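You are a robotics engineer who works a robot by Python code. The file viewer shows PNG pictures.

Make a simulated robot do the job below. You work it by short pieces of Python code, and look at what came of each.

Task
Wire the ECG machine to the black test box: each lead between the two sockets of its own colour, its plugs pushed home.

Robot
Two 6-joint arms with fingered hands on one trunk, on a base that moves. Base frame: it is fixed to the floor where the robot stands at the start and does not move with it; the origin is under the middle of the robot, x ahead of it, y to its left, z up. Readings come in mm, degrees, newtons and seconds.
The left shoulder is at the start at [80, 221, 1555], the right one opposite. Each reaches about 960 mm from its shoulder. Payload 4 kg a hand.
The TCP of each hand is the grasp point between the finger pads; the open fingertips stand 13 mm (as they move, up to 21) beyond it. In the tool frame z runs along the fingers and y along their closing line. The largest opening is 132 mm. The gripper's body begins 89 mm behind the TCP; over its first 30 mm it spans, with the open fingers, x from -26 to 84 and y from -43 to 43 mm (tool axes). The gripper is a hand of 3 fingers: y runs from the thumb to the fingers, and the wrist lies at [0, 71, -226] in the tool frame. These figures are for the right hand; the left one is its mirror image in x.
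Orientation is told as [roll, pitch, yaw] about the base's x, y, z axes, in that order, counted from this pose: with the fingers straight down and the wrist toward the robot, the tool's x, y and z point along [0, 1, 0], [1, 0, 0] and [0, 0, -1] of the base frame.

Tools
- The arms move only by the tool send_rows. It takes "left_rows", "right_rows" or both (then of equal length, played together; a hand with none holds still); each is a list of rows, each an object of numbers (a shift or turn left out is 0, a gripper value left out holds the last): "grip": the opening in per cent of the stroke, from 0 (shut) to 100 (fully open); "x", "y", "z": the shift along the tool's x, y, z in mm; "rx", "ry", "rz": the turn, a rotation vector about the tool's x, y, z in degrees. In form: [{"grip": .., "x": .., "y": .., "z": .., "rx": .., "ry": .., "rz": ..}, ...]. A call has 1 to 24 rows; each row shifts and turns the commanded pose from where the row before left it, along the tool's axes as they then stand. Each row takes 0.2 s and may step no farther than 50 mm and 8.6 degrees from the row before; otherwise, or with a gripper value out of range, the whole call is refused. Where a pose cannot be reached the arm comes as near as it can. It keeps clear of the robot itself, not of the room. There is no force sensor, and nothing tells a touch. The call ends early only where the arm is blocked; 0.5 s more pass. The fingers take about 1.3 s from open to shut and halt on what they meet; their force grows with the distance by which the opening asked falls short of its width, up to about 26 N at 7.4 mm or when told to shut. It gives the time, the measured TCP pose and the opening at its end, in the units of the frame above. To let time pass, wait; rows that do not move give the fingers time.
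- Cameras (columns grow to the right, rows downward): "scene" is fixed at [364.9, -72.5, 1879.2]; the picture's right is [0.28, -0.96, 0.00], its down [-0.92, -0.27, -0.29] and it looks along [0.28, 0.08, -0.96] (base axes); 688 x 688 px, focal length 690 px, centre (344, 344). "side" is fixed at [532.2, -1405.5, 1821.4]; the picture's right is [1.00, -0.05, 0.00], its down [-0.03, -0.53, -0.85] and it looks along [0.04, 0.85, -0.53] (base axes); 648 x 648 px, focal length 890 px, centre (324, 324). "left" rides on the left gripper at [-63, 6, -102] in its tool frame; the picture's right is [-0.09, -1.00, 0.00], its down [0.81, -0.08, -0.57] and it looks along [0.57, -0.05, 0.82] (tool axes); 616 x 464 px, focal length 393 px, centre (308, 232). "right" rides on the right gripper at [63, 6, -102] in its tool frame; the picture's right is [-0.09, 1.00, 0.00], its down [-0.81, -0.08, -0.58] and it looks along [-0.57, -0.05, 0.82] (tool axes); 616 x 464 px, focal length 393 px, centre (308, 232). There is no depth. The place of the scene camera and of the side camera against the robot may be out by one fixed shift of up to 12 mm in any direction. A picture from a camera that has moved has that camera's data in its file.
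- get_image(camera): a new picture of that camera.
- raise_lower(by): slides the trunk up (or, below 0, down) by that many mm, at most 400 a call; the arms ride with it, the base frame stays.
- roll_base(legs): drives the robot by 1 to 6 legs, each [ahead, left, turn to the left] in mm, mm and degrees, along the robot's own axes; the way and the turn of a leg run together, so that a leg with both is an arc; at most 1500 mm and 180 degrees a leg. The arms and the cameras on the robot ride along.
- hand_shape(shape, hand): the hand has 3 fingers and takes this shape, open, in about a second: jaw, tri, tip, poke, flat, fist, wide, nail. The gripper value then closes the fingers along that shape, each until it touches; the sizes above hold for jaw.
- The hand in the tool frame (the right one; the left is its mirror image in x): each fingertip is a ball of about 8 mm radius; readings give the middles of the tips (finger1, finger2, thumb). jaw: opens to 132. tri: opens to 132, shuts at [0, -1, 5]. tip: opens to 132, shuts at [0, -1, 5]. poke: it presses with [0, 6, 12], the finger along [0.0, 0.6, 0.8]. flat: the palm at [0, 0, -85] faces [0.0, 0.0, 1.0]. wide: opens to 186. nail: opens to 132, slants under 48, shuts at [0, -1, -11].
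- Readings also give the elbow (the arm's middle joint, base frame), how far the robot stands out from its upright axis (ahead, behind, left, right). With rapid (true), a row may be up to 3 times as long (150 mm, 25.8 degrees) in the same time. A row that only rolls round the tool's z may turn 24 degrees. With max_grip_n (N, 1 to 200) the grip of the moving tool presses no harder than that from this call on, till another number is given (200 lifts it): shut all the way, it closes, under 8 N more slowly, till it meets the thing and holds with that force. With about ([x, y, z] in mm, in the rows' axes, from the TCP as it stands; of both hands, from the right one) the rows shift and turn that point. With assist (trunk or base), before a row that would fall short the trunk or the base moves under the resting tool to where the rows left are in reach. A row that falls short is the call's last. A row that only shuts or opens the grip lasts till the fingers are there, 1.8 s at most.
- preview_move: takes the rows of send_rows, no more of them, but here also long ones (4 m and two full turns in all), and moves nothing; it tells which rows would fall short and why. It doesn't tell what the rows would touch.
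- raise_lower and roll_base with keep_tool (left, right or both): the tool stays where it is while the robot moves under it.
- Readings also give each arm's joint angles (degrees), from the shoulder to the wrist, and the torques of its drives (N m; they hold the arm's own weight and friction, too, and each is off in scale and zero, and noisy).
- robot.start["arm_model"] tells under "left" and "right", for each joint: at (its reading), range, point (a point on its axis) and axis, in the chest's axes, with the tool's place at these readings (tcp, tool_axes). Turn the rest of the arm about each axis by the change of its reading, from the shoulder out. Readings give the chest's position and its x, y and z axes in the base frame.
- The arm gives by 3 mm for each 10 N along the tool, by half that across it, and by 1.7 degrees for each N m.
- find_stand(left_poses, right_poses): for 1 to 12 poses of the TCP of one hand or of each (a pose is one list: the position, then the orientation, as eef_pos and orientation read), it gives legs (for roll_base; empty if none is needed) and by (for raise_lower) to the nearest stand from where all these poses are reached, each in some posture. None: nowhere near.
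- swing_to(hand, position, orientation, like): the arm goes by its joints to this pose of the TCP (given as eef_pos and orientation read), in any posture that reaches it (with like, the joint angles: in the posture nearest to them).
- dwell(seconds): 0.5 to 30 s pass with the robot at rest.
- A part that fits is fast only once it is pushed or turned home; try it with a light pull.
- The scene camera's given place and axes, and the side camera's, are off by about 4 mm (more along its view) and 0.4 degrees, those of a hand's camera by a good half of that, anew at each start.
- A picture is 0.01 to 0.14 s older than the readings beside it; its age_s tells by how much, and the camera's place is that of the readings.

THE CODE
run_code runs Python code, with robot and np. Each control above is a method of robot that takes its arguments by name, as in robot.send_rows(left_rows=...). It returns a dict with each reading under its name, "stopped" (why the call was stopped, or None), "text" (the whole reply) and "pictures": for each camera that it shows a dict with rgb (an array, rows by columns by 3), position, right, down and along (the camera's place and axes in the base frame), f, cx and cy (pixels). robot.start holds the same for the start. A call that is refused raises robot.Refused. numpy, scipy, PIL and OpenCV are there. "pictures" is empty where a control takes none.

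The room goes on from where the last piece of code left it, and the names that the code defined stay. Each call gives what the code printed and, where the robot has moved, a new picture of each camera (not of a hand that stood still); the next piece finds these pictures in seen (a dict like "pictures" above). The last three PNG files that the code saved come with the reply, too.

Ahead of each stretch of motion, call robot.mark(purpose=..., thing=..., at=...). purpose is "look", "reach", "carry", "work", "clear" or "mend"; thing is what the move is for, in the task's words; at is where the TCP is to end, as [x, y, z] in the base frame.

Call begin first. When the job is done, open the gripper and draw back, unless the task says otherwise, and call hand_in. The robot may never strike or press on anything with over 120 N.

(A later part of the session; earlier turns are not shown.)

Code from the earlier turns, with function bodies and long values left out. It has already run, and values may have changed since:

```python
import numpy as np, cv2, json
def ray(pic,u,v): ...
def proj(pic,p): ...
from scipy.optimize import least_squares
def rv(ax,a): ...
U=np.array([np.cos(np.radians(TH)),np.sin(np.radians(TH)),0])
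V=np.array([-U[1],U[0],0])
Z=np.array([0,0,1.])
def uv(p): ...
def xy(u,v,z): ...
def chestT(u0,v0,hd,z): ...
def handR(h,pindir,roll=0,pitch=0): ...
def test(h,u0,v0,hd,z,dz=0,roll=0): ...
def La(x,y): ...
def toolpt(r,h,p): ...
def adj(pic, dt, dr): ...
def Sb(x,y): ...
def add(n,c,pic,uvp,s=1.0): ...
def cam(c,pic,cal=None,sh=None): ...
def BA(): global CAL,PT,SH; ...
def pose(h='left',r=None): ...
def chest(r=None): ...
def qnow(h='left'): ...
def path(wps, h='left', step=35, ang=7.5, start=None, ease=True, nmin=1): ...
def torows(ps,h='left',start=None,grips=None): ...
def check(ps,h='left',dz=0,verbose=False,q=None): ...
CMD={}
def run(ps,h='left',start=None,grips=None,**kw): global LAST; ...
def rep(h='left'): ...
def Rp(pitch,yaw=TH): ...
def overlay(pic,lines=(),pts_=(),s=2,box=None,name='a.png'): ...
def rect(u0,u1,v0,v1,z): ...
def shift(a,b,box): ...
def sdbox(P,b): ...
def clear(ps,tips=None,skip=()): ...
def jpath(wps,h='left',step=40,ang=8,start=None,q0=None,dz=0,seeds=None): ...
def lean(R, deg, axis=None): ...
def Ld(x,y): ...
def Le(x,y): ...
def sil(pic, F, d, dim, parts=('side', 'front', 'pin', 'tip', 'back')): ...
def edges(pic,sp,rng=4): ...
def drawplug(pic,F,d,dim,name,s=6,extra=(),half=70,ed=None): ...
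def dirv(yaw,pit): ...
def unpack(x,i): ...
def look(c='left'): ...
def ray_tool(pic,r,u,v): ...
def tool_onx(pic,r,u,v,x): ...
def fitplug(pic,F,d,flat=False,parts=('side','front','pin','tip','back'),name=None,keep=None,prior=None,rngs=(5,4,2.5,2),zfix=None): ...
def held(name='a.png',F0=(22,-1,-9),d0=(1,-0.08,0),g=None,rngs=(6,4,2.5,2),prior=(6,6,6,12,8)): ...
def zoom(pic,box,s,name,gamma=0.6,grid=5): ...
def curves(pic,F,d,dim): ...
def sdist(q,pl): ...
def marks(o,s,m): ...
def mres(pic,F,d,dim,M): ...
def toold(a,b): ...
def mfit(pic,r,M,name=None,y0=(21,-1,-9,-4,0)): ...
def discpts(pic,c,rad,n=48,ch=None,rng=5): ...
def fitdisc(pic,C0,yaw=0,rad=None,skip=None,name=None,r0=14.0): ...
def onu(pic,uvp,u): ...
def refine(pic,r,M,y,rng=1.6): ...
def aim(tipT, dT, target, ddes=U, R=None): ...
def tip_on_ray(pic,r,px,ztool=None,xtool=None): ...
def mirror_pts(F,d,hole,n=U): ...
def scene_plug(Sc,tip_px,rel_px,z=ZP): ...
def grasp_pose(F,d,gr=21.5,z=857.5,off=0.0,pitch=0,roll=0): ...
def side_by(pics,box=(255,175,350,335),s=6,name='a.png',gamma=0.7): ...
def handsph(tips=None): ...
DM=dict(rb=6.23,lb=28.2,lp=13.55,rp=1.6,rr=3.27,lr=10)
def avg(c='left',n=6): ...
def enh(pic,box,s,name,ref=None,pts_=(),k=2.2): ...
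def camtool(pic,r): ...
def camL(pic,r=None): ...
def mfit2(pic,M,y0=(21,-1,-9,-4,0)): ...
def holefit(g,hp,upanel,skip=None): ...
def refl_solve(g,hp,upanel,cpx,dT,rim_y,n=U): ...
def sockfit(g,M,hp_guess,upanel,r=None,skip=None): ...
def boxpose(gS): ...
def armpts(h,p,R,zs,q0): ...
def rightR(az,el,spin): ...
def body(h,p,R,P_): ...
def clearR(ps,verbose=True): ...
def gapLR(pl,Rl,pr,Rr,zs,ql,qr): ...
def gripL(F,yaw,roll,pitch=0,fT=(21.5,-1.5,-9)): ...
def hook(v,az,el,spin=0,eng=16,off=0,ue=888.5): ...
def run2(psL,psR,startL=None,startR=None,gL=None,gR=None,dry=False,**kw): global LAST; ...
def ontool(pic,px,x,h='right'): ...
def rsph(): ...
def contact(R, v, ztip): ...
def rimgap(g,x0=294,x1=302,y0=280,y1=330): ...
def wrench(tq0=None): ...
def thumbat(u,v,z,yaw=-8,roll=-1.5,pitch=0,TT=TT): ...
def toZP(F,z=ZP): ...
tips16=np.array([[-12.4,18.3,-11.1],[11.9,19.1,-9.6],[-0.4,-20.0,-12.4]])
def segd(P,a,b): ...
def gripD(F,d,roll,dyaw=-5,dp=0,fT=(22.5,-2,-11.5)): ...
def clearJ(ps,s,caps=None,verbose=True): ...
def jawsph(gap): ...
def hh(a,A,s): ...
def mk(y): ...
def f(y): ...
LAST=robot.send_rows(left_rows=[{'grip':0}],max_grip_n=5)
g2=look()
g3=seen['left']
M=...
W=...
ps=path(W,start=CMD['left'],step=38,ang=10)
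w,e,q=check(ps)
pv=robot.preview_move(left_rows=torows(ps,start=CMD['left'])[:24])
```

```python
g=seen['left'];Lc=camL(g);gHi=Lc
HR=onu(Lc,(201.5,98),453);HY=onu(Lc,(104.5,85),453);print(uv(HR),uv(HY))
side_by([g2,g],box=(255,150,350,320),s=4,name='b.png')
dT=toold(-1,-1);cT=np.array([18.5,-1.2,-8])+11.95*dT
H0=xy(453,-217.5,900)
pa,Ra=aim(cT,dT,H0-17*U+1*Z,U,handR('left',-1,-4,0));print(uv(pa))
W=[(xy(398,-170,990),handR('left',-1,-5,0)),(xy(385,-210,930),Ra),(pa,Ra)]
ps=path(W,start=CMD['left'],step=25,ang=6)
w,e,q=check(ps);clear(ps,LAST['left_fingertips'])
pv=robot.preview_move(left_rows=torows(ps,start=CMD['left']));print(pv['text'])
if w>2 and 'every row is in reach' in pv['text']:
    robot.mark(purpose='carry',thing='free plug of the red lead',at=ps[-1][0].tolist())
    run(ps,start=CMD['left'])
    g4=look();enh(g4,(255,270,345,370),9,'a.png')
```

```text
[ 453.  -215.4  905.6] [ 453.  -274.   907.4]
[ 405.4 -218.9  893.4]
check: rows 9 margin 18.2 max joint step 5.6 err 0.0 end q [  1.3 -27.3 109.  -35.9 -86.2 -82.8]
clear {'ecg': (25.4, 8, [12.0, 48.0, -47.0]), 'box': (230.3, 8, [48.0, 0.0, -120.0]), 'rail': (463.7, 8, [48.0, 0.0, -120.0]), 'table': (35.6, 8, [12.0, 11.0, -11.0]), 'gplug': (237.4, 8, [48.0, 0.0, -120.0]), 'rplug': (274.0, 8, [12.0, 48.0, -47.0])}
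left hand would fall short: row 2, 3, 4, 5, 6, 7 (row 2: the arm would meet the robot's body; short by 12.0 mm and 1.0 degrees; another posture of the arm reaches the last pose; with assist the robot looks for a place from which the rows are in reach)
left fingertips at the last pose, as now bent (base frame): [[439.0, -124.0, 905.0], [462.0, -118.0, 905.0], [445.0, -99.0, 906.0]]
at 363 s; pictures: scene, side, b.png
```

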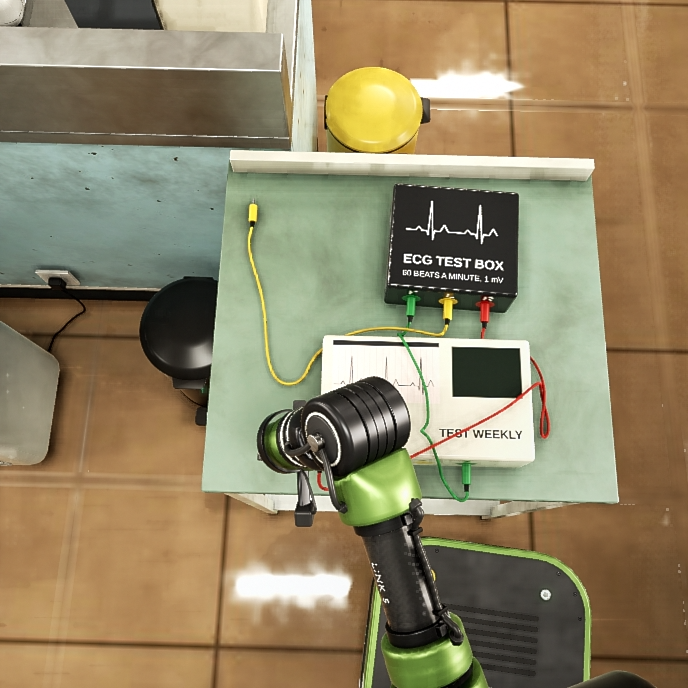

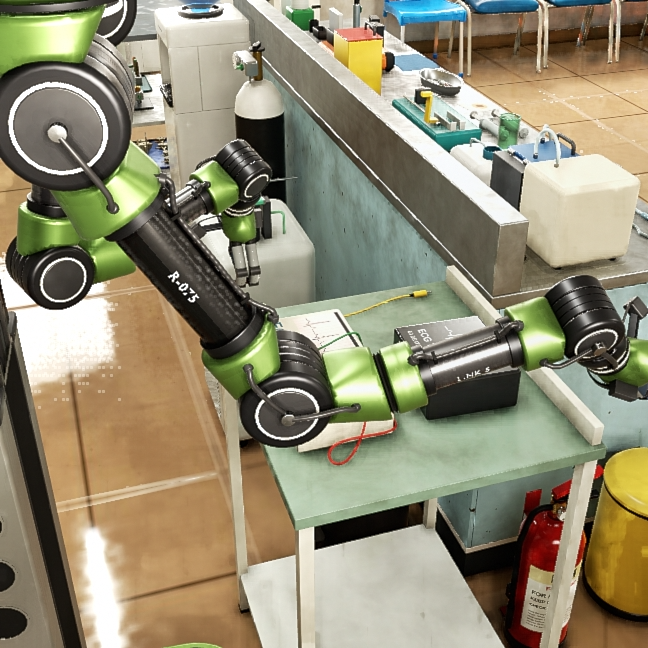

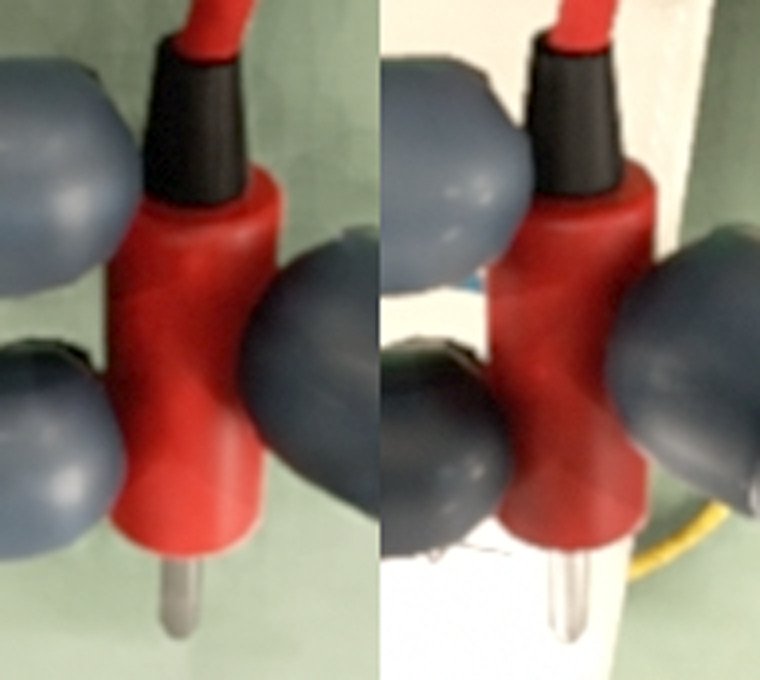

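```python
M=marks((255,150),4,{'L':[(488-380,290),(490-380,350)],'R':[(657-380,200),(655-380,245),(648-380,460),(647-380,495)],'front':[(505-380,525),(535-380,545),(570-380,551),(605-380,544),(632-380,525)],'back':[(632-380,160),(650-380,176)],'rel':[(545-380,194),(578-380,201),(610-380,194)],'pL':[(549-380,575),(549-380,610)],'pR':[(590-380,575),(588-380,610)],'tip':[(568-380,644)]})
y,cpx=mfit2(g,M,(18,-1,-8,-3,0))
p,R=pose()
for zt in(-6,-8,-10):
    o=least_squares(lambda w:mres(Lc,p+R@np.array([w[0],w[1],zt]),R@toold(w[2],w[3]),DM,M),[18,-1,-3,0]);print(zt,o.x,np.sqrt(np.mean(o.fun**2)))
dT=toold(y[3],y[4]*0.7);cT=y[:3]+11.95*toold(y[3],y[4])
pa,Ra=aim(cT,dT,H0-13*U+1*Z,U,handR('left',-4,-4,0));print(uv(pa))
W=[(xy(424,-172,988),handR('left',-3,-6,0)),(xy(410,-208,935),Ra),(pa,Ra)]
ps=path(W,start=CMD['left'],step=25,ang=6)
w,e,q=check(ps);clear(ps,LAST['left_fingertips'])
pv=robot.preview_move(left_rows=torows(ps,start=CMD['left']));print(pv['text'])
if w>2 and 'every row is in reach' in pv['text'] and abs(y[3]+4)<5 and abs(y[4])<12:
    robot.mark(purpose='carry',thing='free plug of the red lead',at=ps[-1][0].tolist())
    run(ps,start=CMD['left'])
    g4=look();enh(g4,(255,270,345,370),9,'a.png')
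```

```text
front(tool) yaw pitchdown [22.  -2.4 -4.5 -4.6 -7. ] rms 0.44 | pin centre uv [ 474.6 -133.8 1035.7] px [301.6 305.6] dir yaw 5.7 up 6.3
-6 [20.6 -2.3 -4.7 -5.3] 0.5552753982200241
-8 [18.7 -2.1 -4.9 -3.1] 0.9890058329739826
-10 [16.9 -1.9 -5.1 -1. ] 1.4854632725524262
[ 405.7 -218.3  898. ]
check: rows 8 margin 19.3 max joint step 4.5 err 0.0 end q [  1.7 -25.8 108.8 -35.7 -87.7 -89.2]
clear {'ecg': (24.2, 5, [12.0, 25.0, -18.0]), 'box': (222.9, 7, [48.0, 0.0, -120.0]), 'rail': (456.1, 7, [48.0, 0.0, -120.0]), 'table': (39.4, 7, [12.0, 11.0, -11.0]), 'gplug': (230.2, 7, [48.0, 0.0, -120.0]), 'rplug': (272.4, 7, [48.0, 0.0, -120.0])}
every row is in reach
left fingertips at the last pose, as now bent (base frame): [[438.0, -123.0, 911.0], [462.0, -118.0, 909.0], [446.0, -98.0, 910.0]]
t 365.5 uv [ 404.7 -220.3  899.3] ori [-4.3, -4.4, -79.9] gap 6.5 err [-0.93, -2.0, 1.32] rot [-0.07, 0.26, -0.11] 
  q [0.8, -26.6, 0.0, 109.5, -35.6, -87.9, -88.2] tq [-1.06, -0.11, -0.6, 5.37, -0.28, -0.3, 0.06] tips [[-12.2, 11.0, -11.3], [11.7, 11.1, -11.0], [0.3, -11.6, -13.0]] chest z 1560.3
at 365 s; pictures: scene, left, side, a.png
```

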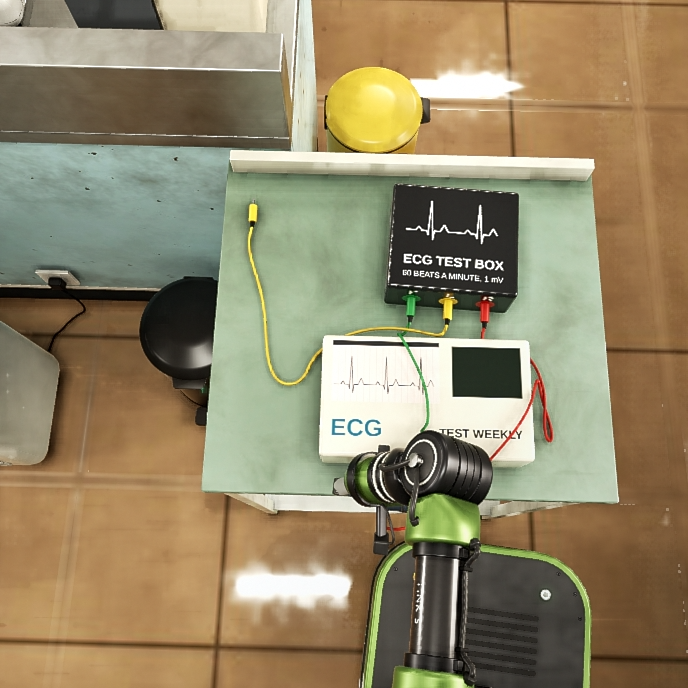

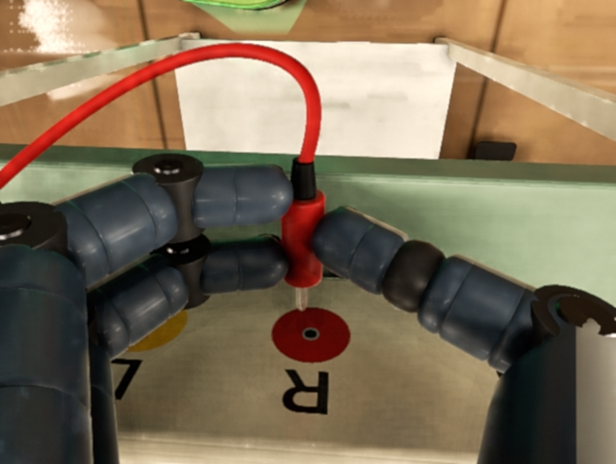

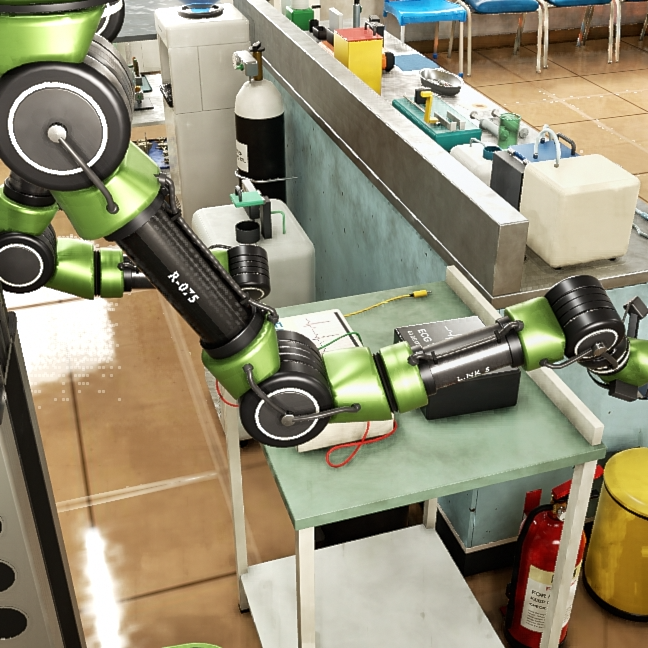

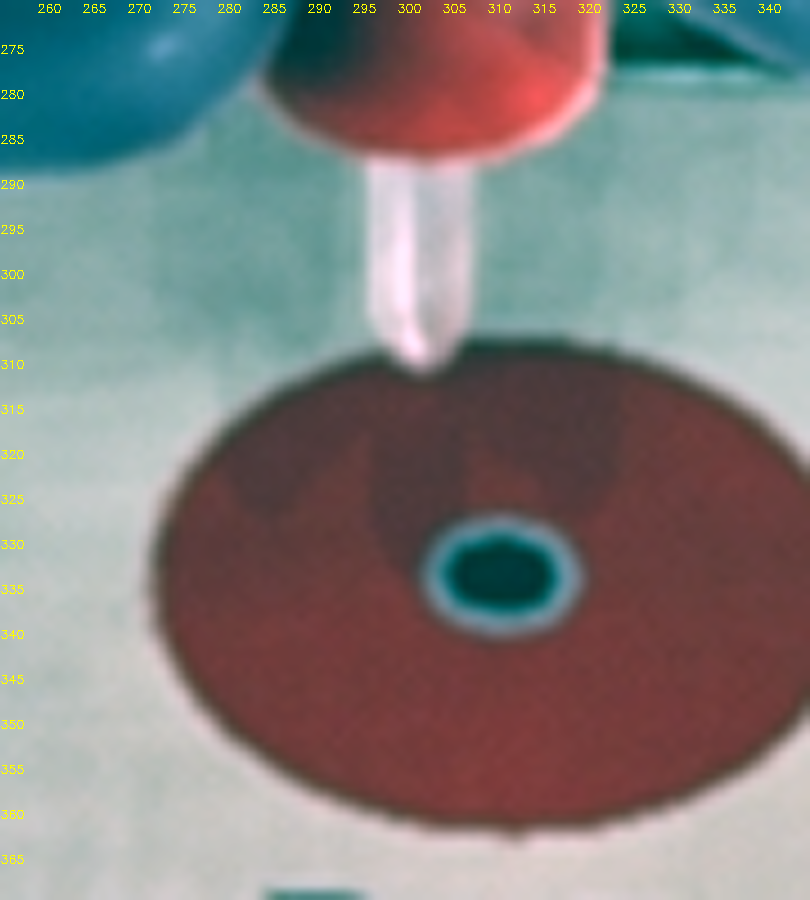

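```python
g4=seen['left'];Lc=camL(g4);p,R=pose()
H,H2=holefit(g4,(310.3,333.5),453,skip=lambda q:abs(q[0]-301)<8 and q[1]<315)
o_,dr=ray(Lc,301.4,305.7);ot=R.T@(o_-p);dt_=R.T@dr
cT=ot+dt_*(-6.8-ot[2])/dt_[2];dT=toold(-4.7,-5.5);print('cT',cT,'pin',uv(p+R@cT),'dir',uv(R@dT))
Hb=(H+H2)/2 if np.linalg.norm(H-H2)<3 else H2
print('hole-pin',uv(H-(p+R@cT)),uv(H2-(p+R@cT)))
mv=Hb-4.5*U-(p+R@cT)
pc,Rc_=CMD['left']
if np.linalg.norm(mv)<16:
    ps=path([(pc+mv,Rc_)],start=CMD['left'],step=4)
    robot.mark(purpose='carry',thing='free plug of the red lead',at=ps[-1][0].tolist())
    run(ps,start=CMD['left'])
    g5=look();enh(g5,(260,255,345,350),9,'a.png')
```

```text
disc [453.72, -216.31, 899.69, -0.12, 13.91] rms 1.20 centre px [310.5 332.1]
hole on given plane [ 453.  -216.3  901.1] by disc size [ 454.2 -216.4  899.9]
cT [33.  -3.2 -6.8] pin [ 438.4 -219.4  903.3] dir [1. 0. 0.]
hole-pin [14.6  3.1 -2.2] [15.9  3.1 -3.5]
t 366.5 uv [ 415.8 -218.3  896.3] ori [-4.3, -4.5, -79.9] gap 6.5 err [-0.61, -3.01, 1.16] rot [-0.17, 0.26, -0.1] 
  q [1.9, -24.9, 0.0, 108.1, -35.6, -87.4, -89.2] tq [-0.6, 1.24, -0.69, 5.26, -0.47, -0.28, -0.01] tips [[-12.2, 11.0, -11.3], [11.7, 11.1, -11.0], [0.3, -11.6, -13.0]] chest z 1560.3
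at 366 s; pictures: scene, left, side, a.png
```

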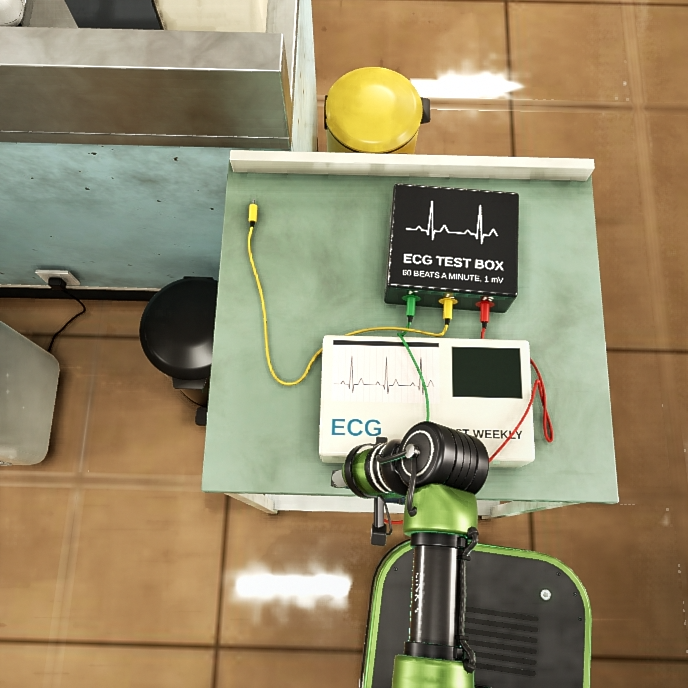

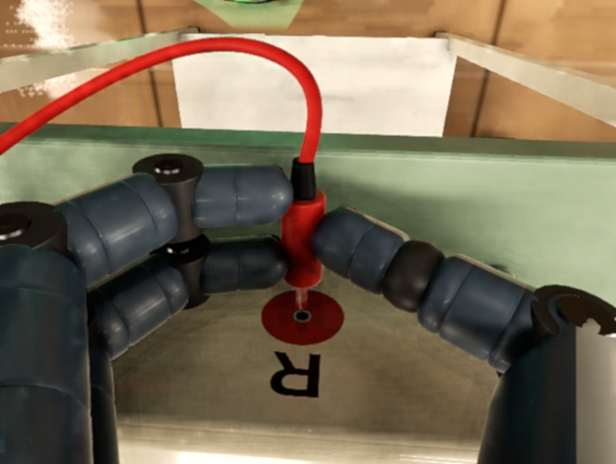

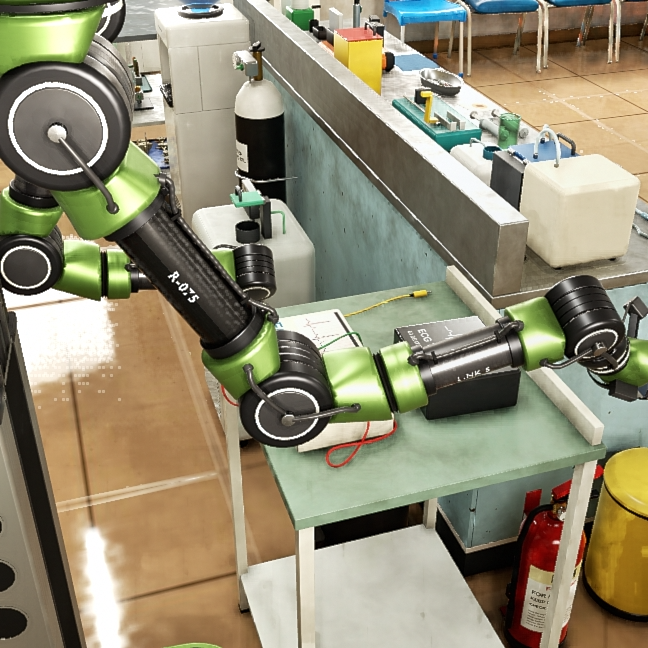

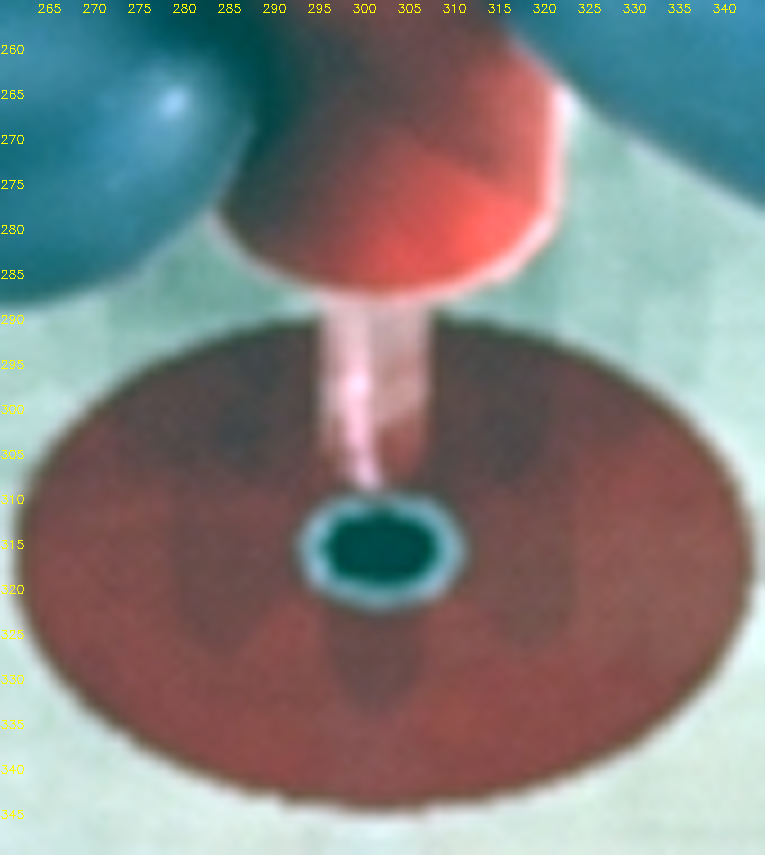

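```python
g5=seen['left'];TQ0=np.array(LAST['left_joint torques'])
pc,Rc_=CMD['left']
robot.mark(purpose='work',thing='red plug into the red socket of the ECG machine',at=(pc+11*U).tolist())
run([(pc+2.2*U+0.1*V,Rc_),(pc+4.4*U+0.15*V,Rc_)],start=CMD['left'])
g6=look();s1=shift(g5,g6,(284,262,322,292));print(s1, 'rear',shift(g5,g6,(292,160,330,210)))
if abs(s1[0][1])<0.7 and abs(s1[0][0])<0.7:
    pc,Rc_=CMD['left'];run([(pc+1.0*U,Rc_),(pc+2.0*U,Rc_)],start=CMD['left'])
    g7=look();print(shift(g5,g7,(284,262,322,292)), 'rear',shift(g5,g7,(292,160,330,210)))
else: g7=g6
side_by([g5,g6,g7],box=(278,265,328,335),s=8,name='a.png',gamma=0.55)
```

```text
t 367.4 uv [ 420.1 -218.8  895.1] ori [-4.3, -4.4, -79.9] gap 6.5 err [-0.7, -3.67, -0.04] rot [-0.07, 0.26, -0.11] 
  q [2.0, -24.2, 0.0, 107.4, -35.7, -87.4, -89.3] tq [-0.89, 1.7, -0.56, 5.43, -0.3, -0.36, -0.02] tips [[-12.2, 11.0, -11.3], [11.7, 11.1, -11.0], [0.3, -11.6, -13.0]] chest z 1560.3
([-0.4699999988079071, -3.0799999237060547], 0.812) rear ([0.0, -0.12999999523162842], 0.998)
at 367 s; pictures: scene, left, side, a.png
```

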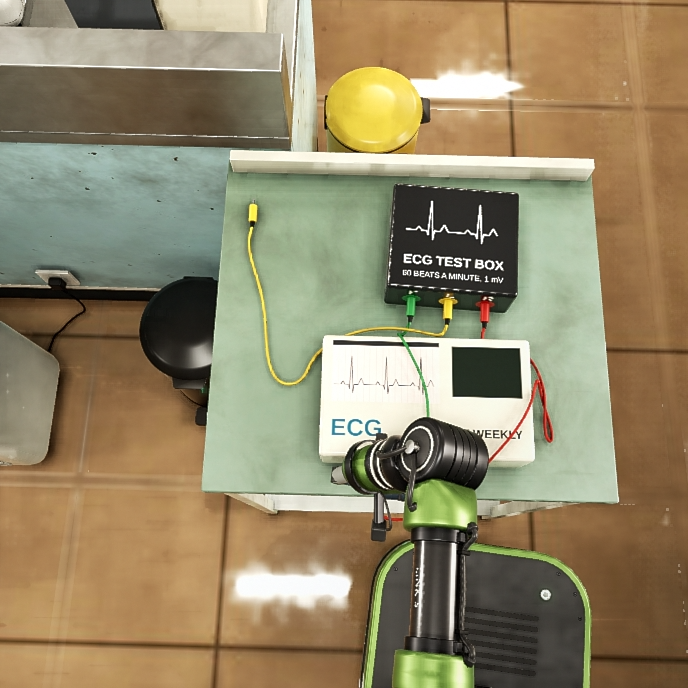

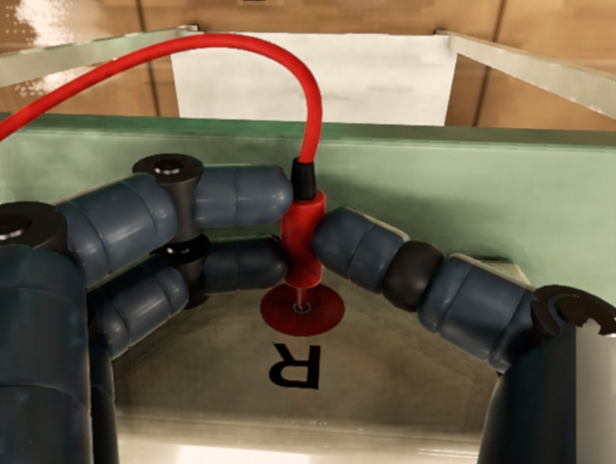

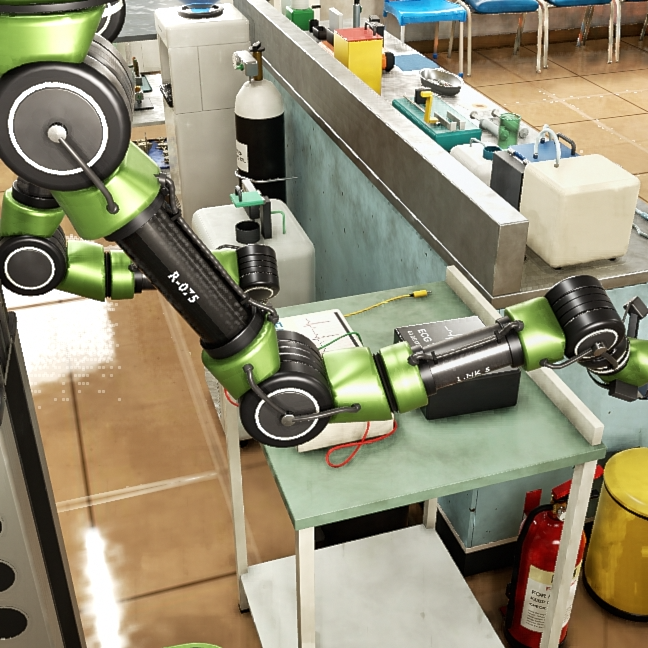

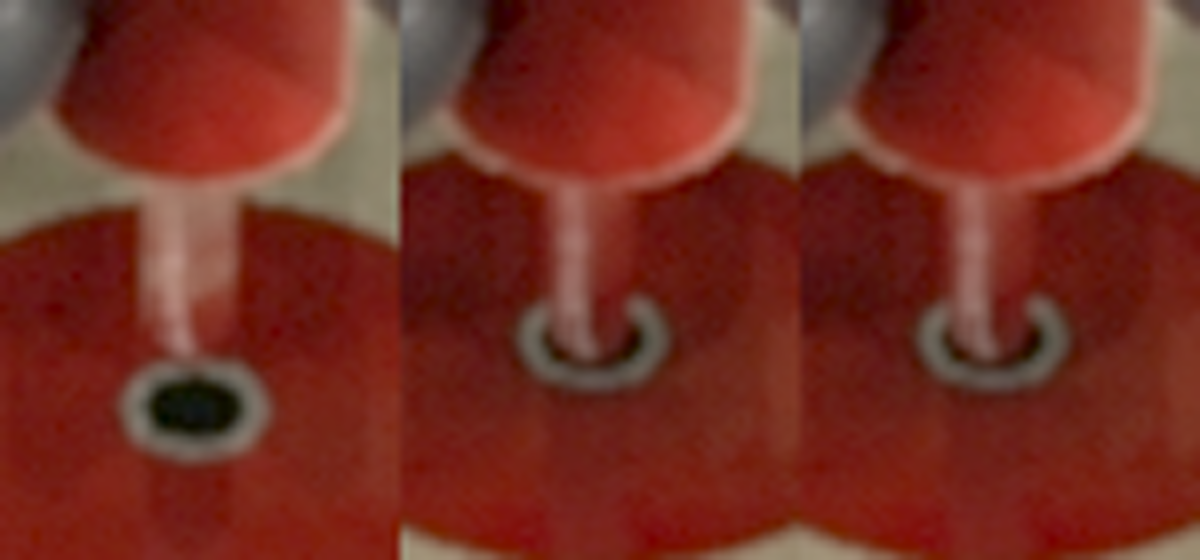

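```python
pc,Rc_=CMD['left'];run([(pc+1.3*U,Rc_),(pc+2.8*U,Rc_)],start=CMD['left'])
g7=look();print('rear',shift(g6,g7,(292,160,330,210)));wrench()
side_by([g6,g7],box=(278,265,328,335),s=10,name='a.png',gamma=0.55)
```

```text
t 368.1 uv [ 422.3 -217.4  895.9] ori [-4.3, -4.4, -80.0] gap 5.8 err [-1.27, -2.28, 0.76] rot [-0.06, 0.25, -0.01] 
  q [2.3, -23.9, 0.0, 107.4, -35.7, -87.4, -89.7] tq [-0.91, 1.95, -0.7, 5.62, -0.49, -0.35, 0.0] tips [[-12.2, 11.0, -11.3], [11.7, 11.1, -11.0], [0.3, -11.6, -13.0]] chest z 1560.3
rear ([1.7000000476837158, -0.03999999910593033], 0.993)
force uvz [ 1.2 -1.7  0.9] moment about TCP, tool axes [0.34, -0.33, -0.14]
at 368 s; pictures: scene, side, a.png
```

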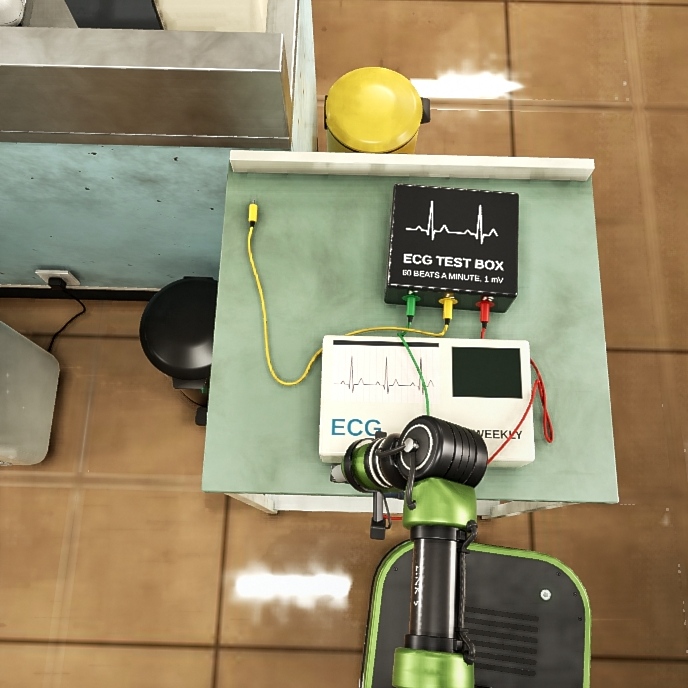

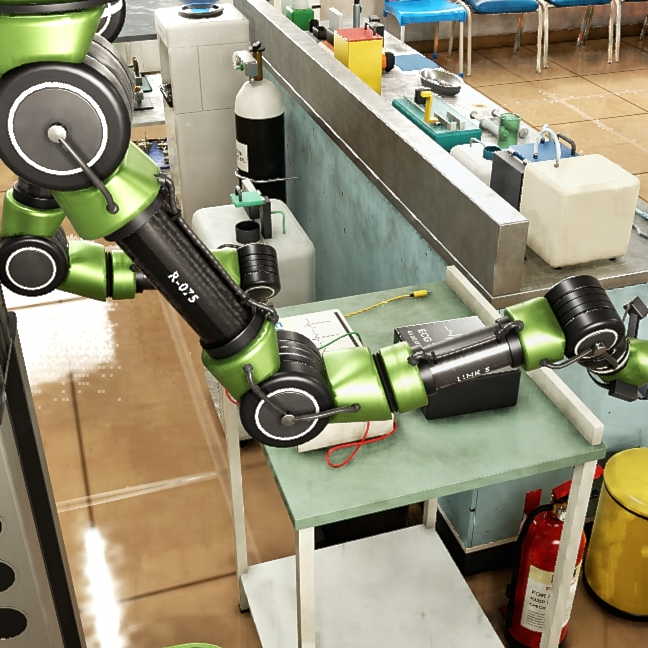

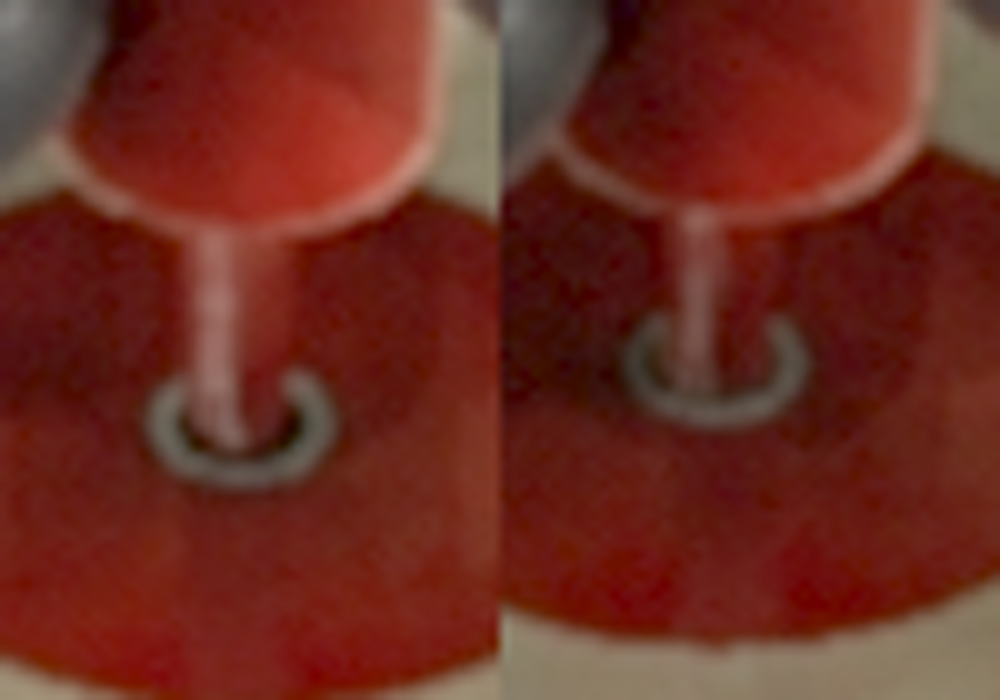

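```python
pc,Rc_=CMD['left'];run([(pc+2*U-0.3*V-0.2*Z,Rc_),(pc+4.3*U-0.5*V-0.4*Z,Rc_),(pc+6.5*U-0.5*V-0.5*Z,Rc_)],start=CMD['left'])
g8=look();print('rear',shift(g7,g8,(292,160,330,210)));wrench()
side_by([g7,g8],box=(255,150,350,335),s=5,name='a.png',gamma=0.55)
print(rimgap(g7),rimgap(g8,y0=270))
```

```text
t 369.4 uv [ 428.3 -217.5  894.6] ori [-4.3, -4.4, -79.9] gap 6.2 err [-1.81, -1.89, -0.04] rot [-0.07, 0.26, -0.11] 
  q [2.2, -22.9, 0.0, 106.5, -35.7, -87.7, -89.7] tq [-1.07, 3.21, -0.57, 6.53, -0.34, 0.49, 0.36] tips [[-12.2, 11.0, -11.3], [11.3, 9.9, -11.3], [-0.4, -10.3, -13.7]] chest z 1561.4
rear ([0.0, -2.6500000953674316], 0.98)
force uvz [ 2.1 -1.6  0.8] moment about TCP, tool axes [0.16, 0.34, 0.06]
[(np.float64(286.2), np.float64(3.4)), (np.float64(291.8), np.float64(3.0)), (np.float64(302.8), np.float64(3.9))] [(np.float64(285.5), np.float64(4.2)), (np.float64(291.5), np.float64(3.5)), (np.float64(316.7), np.float64(6.2))]
at 369 s; pictures: scene, left, side, a.png
```

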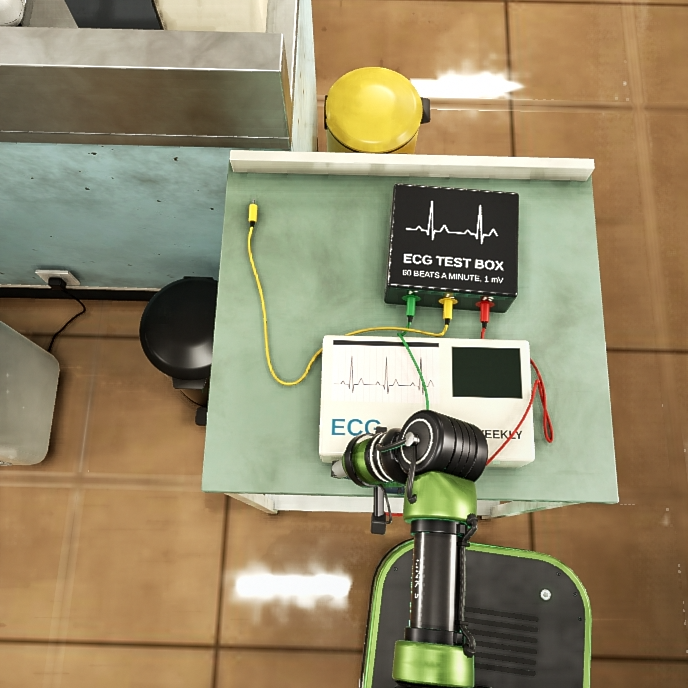

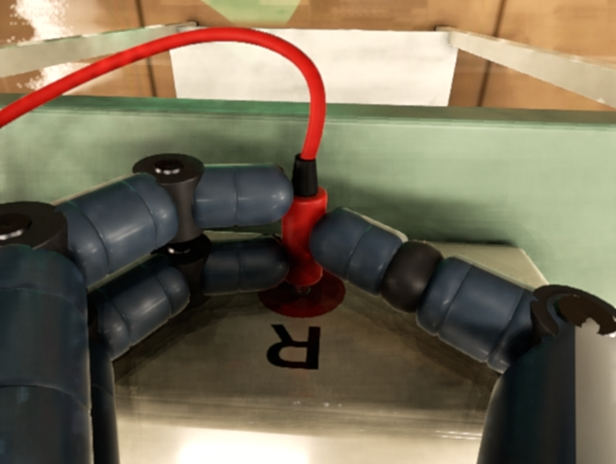

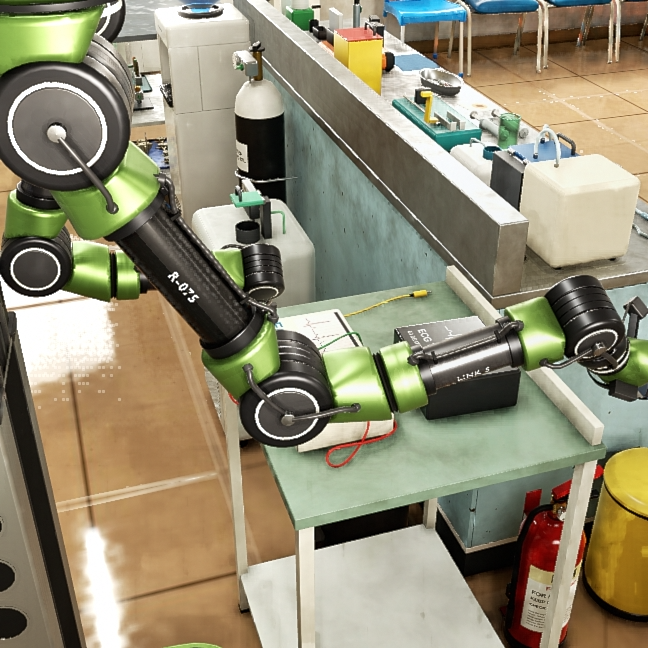

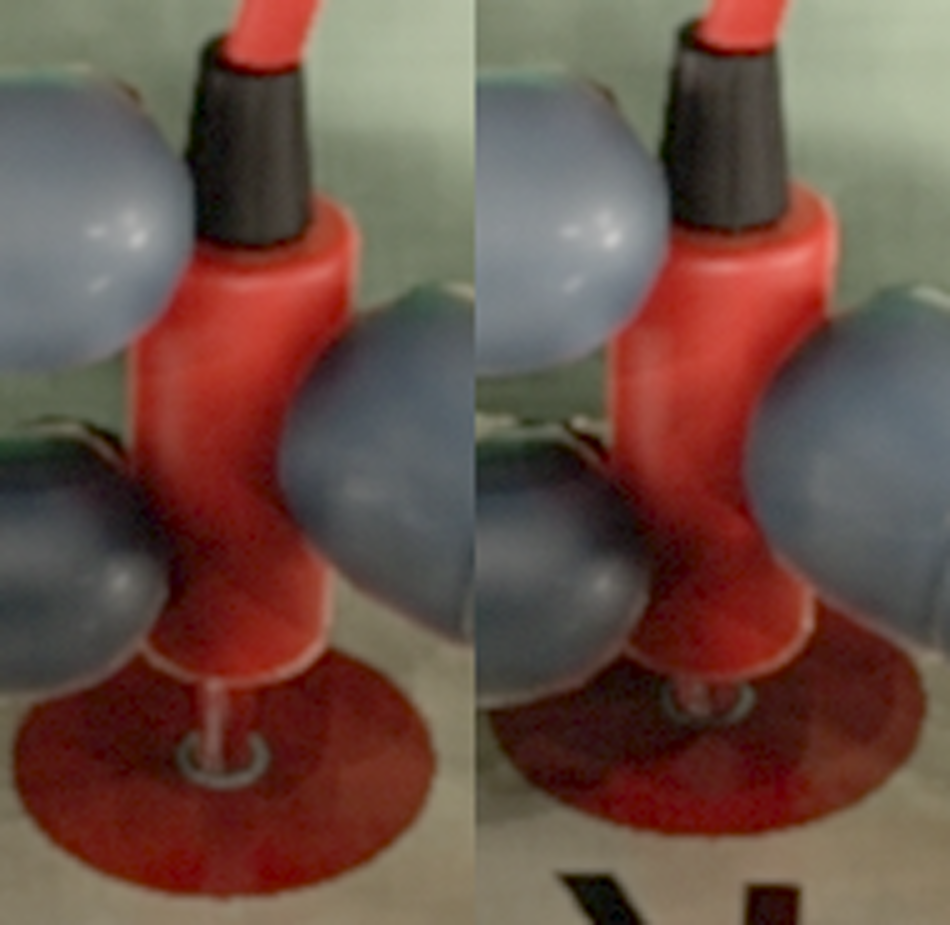

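```python
g8=seen['left'];Lc=camL(g8);p,R=pose()
H,H2=holefit(g8,(301.5,290.3),453.5,skip=lambda q:q[1]<296 or q[0]<266)
print('tool',R.T@(H-p),R.T@(H2-p))
Hb=(H+H2)/2
# front rim position along the axis
for rem in(5,6,7,8):
    Fq=Hb-rem*U;print(rem,proj(Lc,Fq+6.1*Z),proj(Lc,Fq-28.2*U+3.27*Z),R.T@(Fq-p))
```

```text
disc [451.62, -216.61, 901.49, -0.55, 13.91] rms 0.49 centre px [300.8 286.6]
hole on given plane [ 453.5 -216.4  901. ] by disc size [ 452.1 -216.3  902.7]
tool [24.5 -2.6 -8.5] [ 23.   -2.4 -10.1]
5 [299.9 290.1] [301.5 199.4] [18.7 -2.1 -8.9]
6 [299.9 287.4] [301.5 196. ] [17.7 -2.  -8.8]
7 [300.  284.7] [301.6 192.5] [16.8 -2.  -8.7]
8 [300. 282.] [301.6 189. ] [15.8 -1.9 -8.6]
at 369 s; pictures: none, as the robot has not moved
```

```python
pc,Rc_=CMD['left'];p,R=pose()
Fq=(Hb+H)/2-5.6*U
Rn=handR('left',-3.5,-4.4,0);pn=Fq-Rn@np.array([22,-1.9,-10.8])
dR=Rn@R.T
pnc=pc+(pn-p)-0.7*U;Rnc=dR@Rc_;print('move',uv(pnc-pc))
robot.mark(purpose='work',thing='red plug into the red socket of the ECG machine',at=(pnc+12*U).tolist())
run([(pc+1.8*U-0.2*Z,Rc_),(pc+1.8*U-0.2*Z,Rc_)],start=CMD['left'])
LAST=robot.send_rows(left_rows=[{'grip':13}])
ps=path([(pnc,Rnc)],start=CMD['left'],step=3,ang=2.5,ease=False)
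run(ps,start=CMD['left'])
g9=look();TQ0=np.array(LAST['left_joint torques']);print(rimgap(g9,y0=270))
side_by([g8,g9],box=(255,150,350,345),s=5,name='a.png',gamma=0.55)
```

```text
move [-3.6 -0.3 -3.8]
t 369.9 uv [ 427.8 -216.5  894.6] ori [-4.3, -4.4, -79.9] gap 6.3 err [-4.08, -0.94, 0.16] rot [-0.07, 0.26, -0.11] 
  q [2.2, -22.8, 0.0, 106.3, -35.7, -87.6, -89.7] tq [-1.15, 4.97, -0.77, 6.59, -0.36, 0.69, 0.38] tips [[-12.2, 11.0, -11.3], [11.3, 9.9, -11.3], [-0.4, -10.3, -13.7]] chest z 1561.4
t 372.3 uv [ 426.1 -216.6  891.4] ori [-0.4, -4.4, -78.9] gap 16.5 err [-0.48, -0.73, 0.57] rot [-0.07, -0.14, -0.11] 
  q [2.4, -25.4, 0.0, 107.5, -35.9, -83.9, -85.5] tq [-1.36, 0.34, -0.7, 6.05, -0.46, -0.38, 0.04] tips [[-11.0, 15.6, -10.1], [11.8, 16.8, -10.9], [0.5, -17.6, -12.5]] chest z 1561.4
[(np.float64(299.2), np.float64(21.6))]
at 372 s; pictures: scene, left, side, a.png
```

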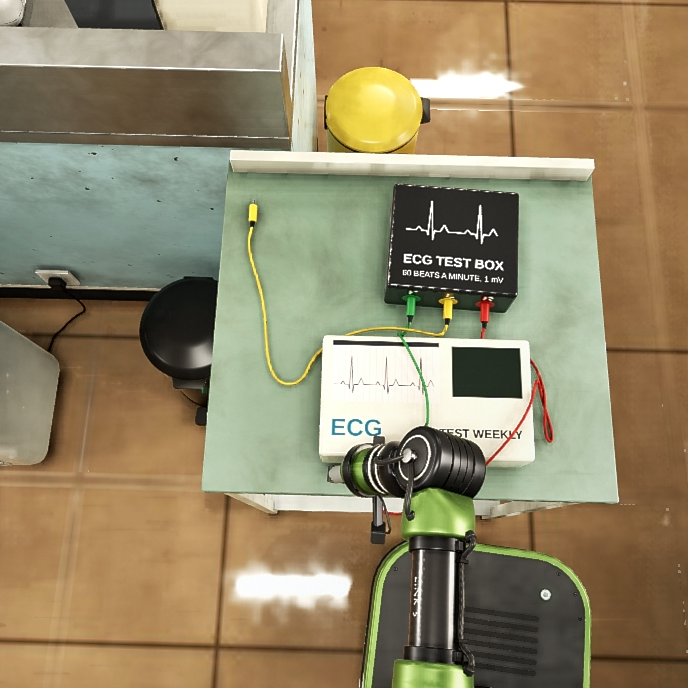

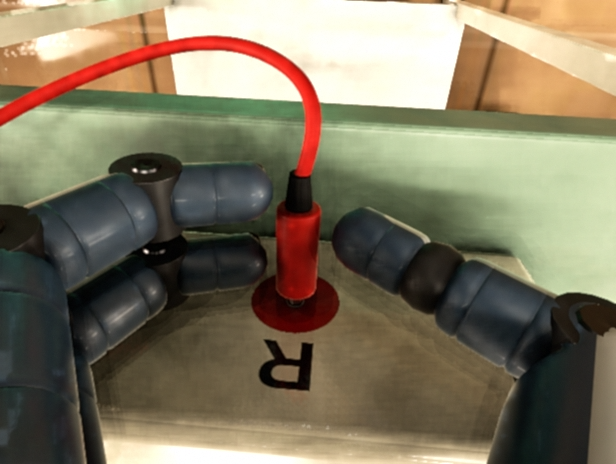

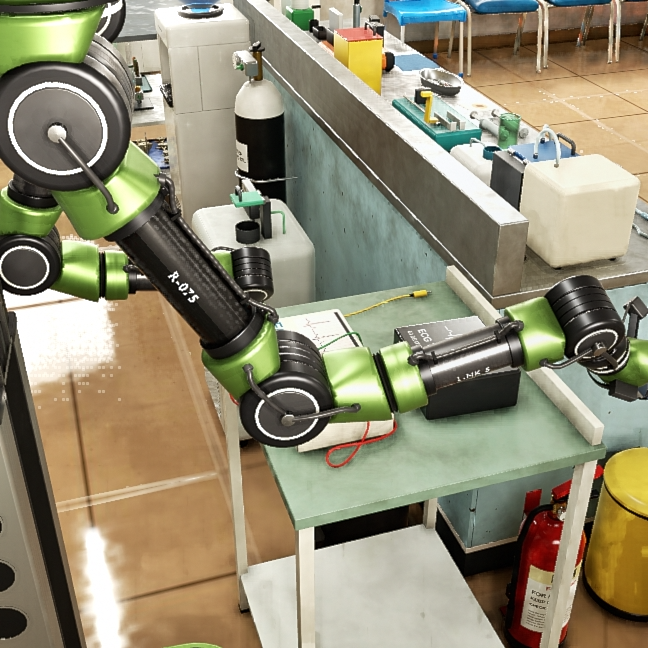

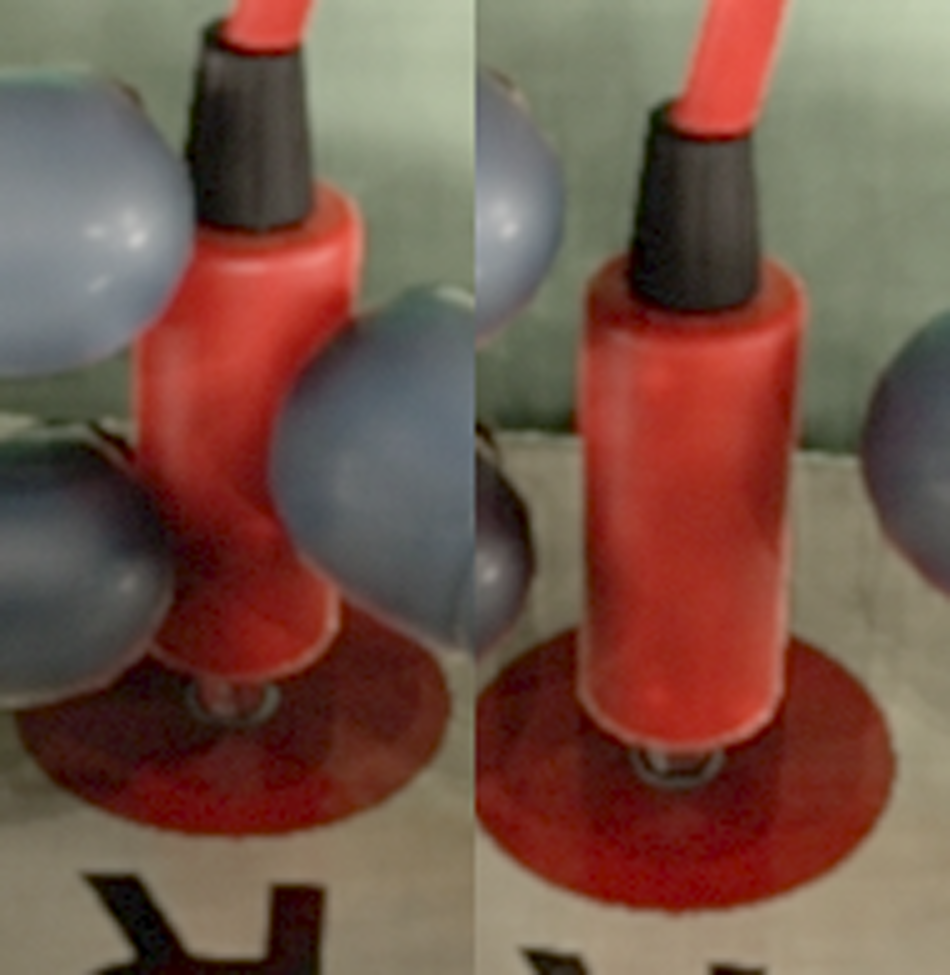

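```python
S0=seen['scene']
pc,Rc_=CMD['left']
run([(pc-1.3*V,Rc_)],start=CMD['left'],grips=[0],max_grip_n=18)
LAST=robot.send_rows(left_rows=[{'grip':0}]);rep();wrench()
g10=look()
pc,Rc_=CMD['left']
run([(pc+k*U,Rc_) for k in(2,5,8,11,13.5)],start=CMD['left']);wrench()
g11=look();print(rimgap(g10,y0=270,y1=345),rimgap(g11,y0=270,y1=345));print('ecg',shift(S0,look('scene'),(315,325,400,410)))
side_by([g10,g11],box=(255,150,350,345),s=5,name='a.png',gamma=0.55)
```

```text
t 373.1 uv [ 424.8 -217.7  891.2] ori [-0.4, -4.4, -78.9] gap 6.3 err [-1.7, -0.56, 0.37] rot [-0.07, -0.14, -0.11] 
  q [2.0, -25.5, 0.0, 107.7, -35.8, -84.2, -85.2] tq [-1.28, 0.8, -0.34, 5.53, -0.37, -0.17, 0.08] tips [[-11.2, 10.2, -10.0], [12.3, 12.1, -10.7], [-0.2, -13.2, -11.3]] chest z 1561.4
t 373.5 uv [ 424.8 -217.3  890.9] ori [-0.4, -4.4, -78.9] gap 6.2 err [-1.7, -0.14, 0.07] rot [-0.07, -0.14, -0.11] 
  q [2.1, -25.5, 0.0, 107.6, -35.8, -84.2, -85.3] tq [-1.1, 1.77, -0.62, 5.38, -0.21, -0.24, 0.03] tips [[-12.5, 9.6, -10.4], [12.0, 10.5, -11.4], [-0.3, -11.2, -13.1]] chest z 1561.4
force uvz [ 4.8  1.3 -3.5] moment about TCP, tool axes [-0.45, -0.98, -0.25]
t 375.2 uv [ 431.8 -218.8  890.1] ori [-0.8, -4.4, -78.7] gap 6.2 err [-8.25, -1.64, -0.73] rot [-0.07, -0.53, -0.31] 
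  q [2.1, -23.9, 0.0, 106.4, -35.8, -84.9, -85.6] tq [-2.33, 10.33, -0.4, 9.24, 0.0, 3.09, 1.36] tips [[-12.5, 9.6, -10.4], [12.0, 10.5, -11.4], [0.7, -11.0, -13.9]] chest z 1561.7
force uvz [17.2 -1.4 -5.3] moment about TCP, tool axes [-0.24, -0.42, -0.03]
[(np.float64(299.8), np.float64(14.5)), (np.float64(332.0), np.float64(6.9))] [(np.float64(285.8), np.float64(2.9)), (np.float64(298.8), np.float64(5.2)), (np.float64(317.7), np.float64(2.7))]
ecg ([0.009999999776482582, -0.009999999776482582], 1.0)
at 375 s; pictures: scene, left, side, a.png
```

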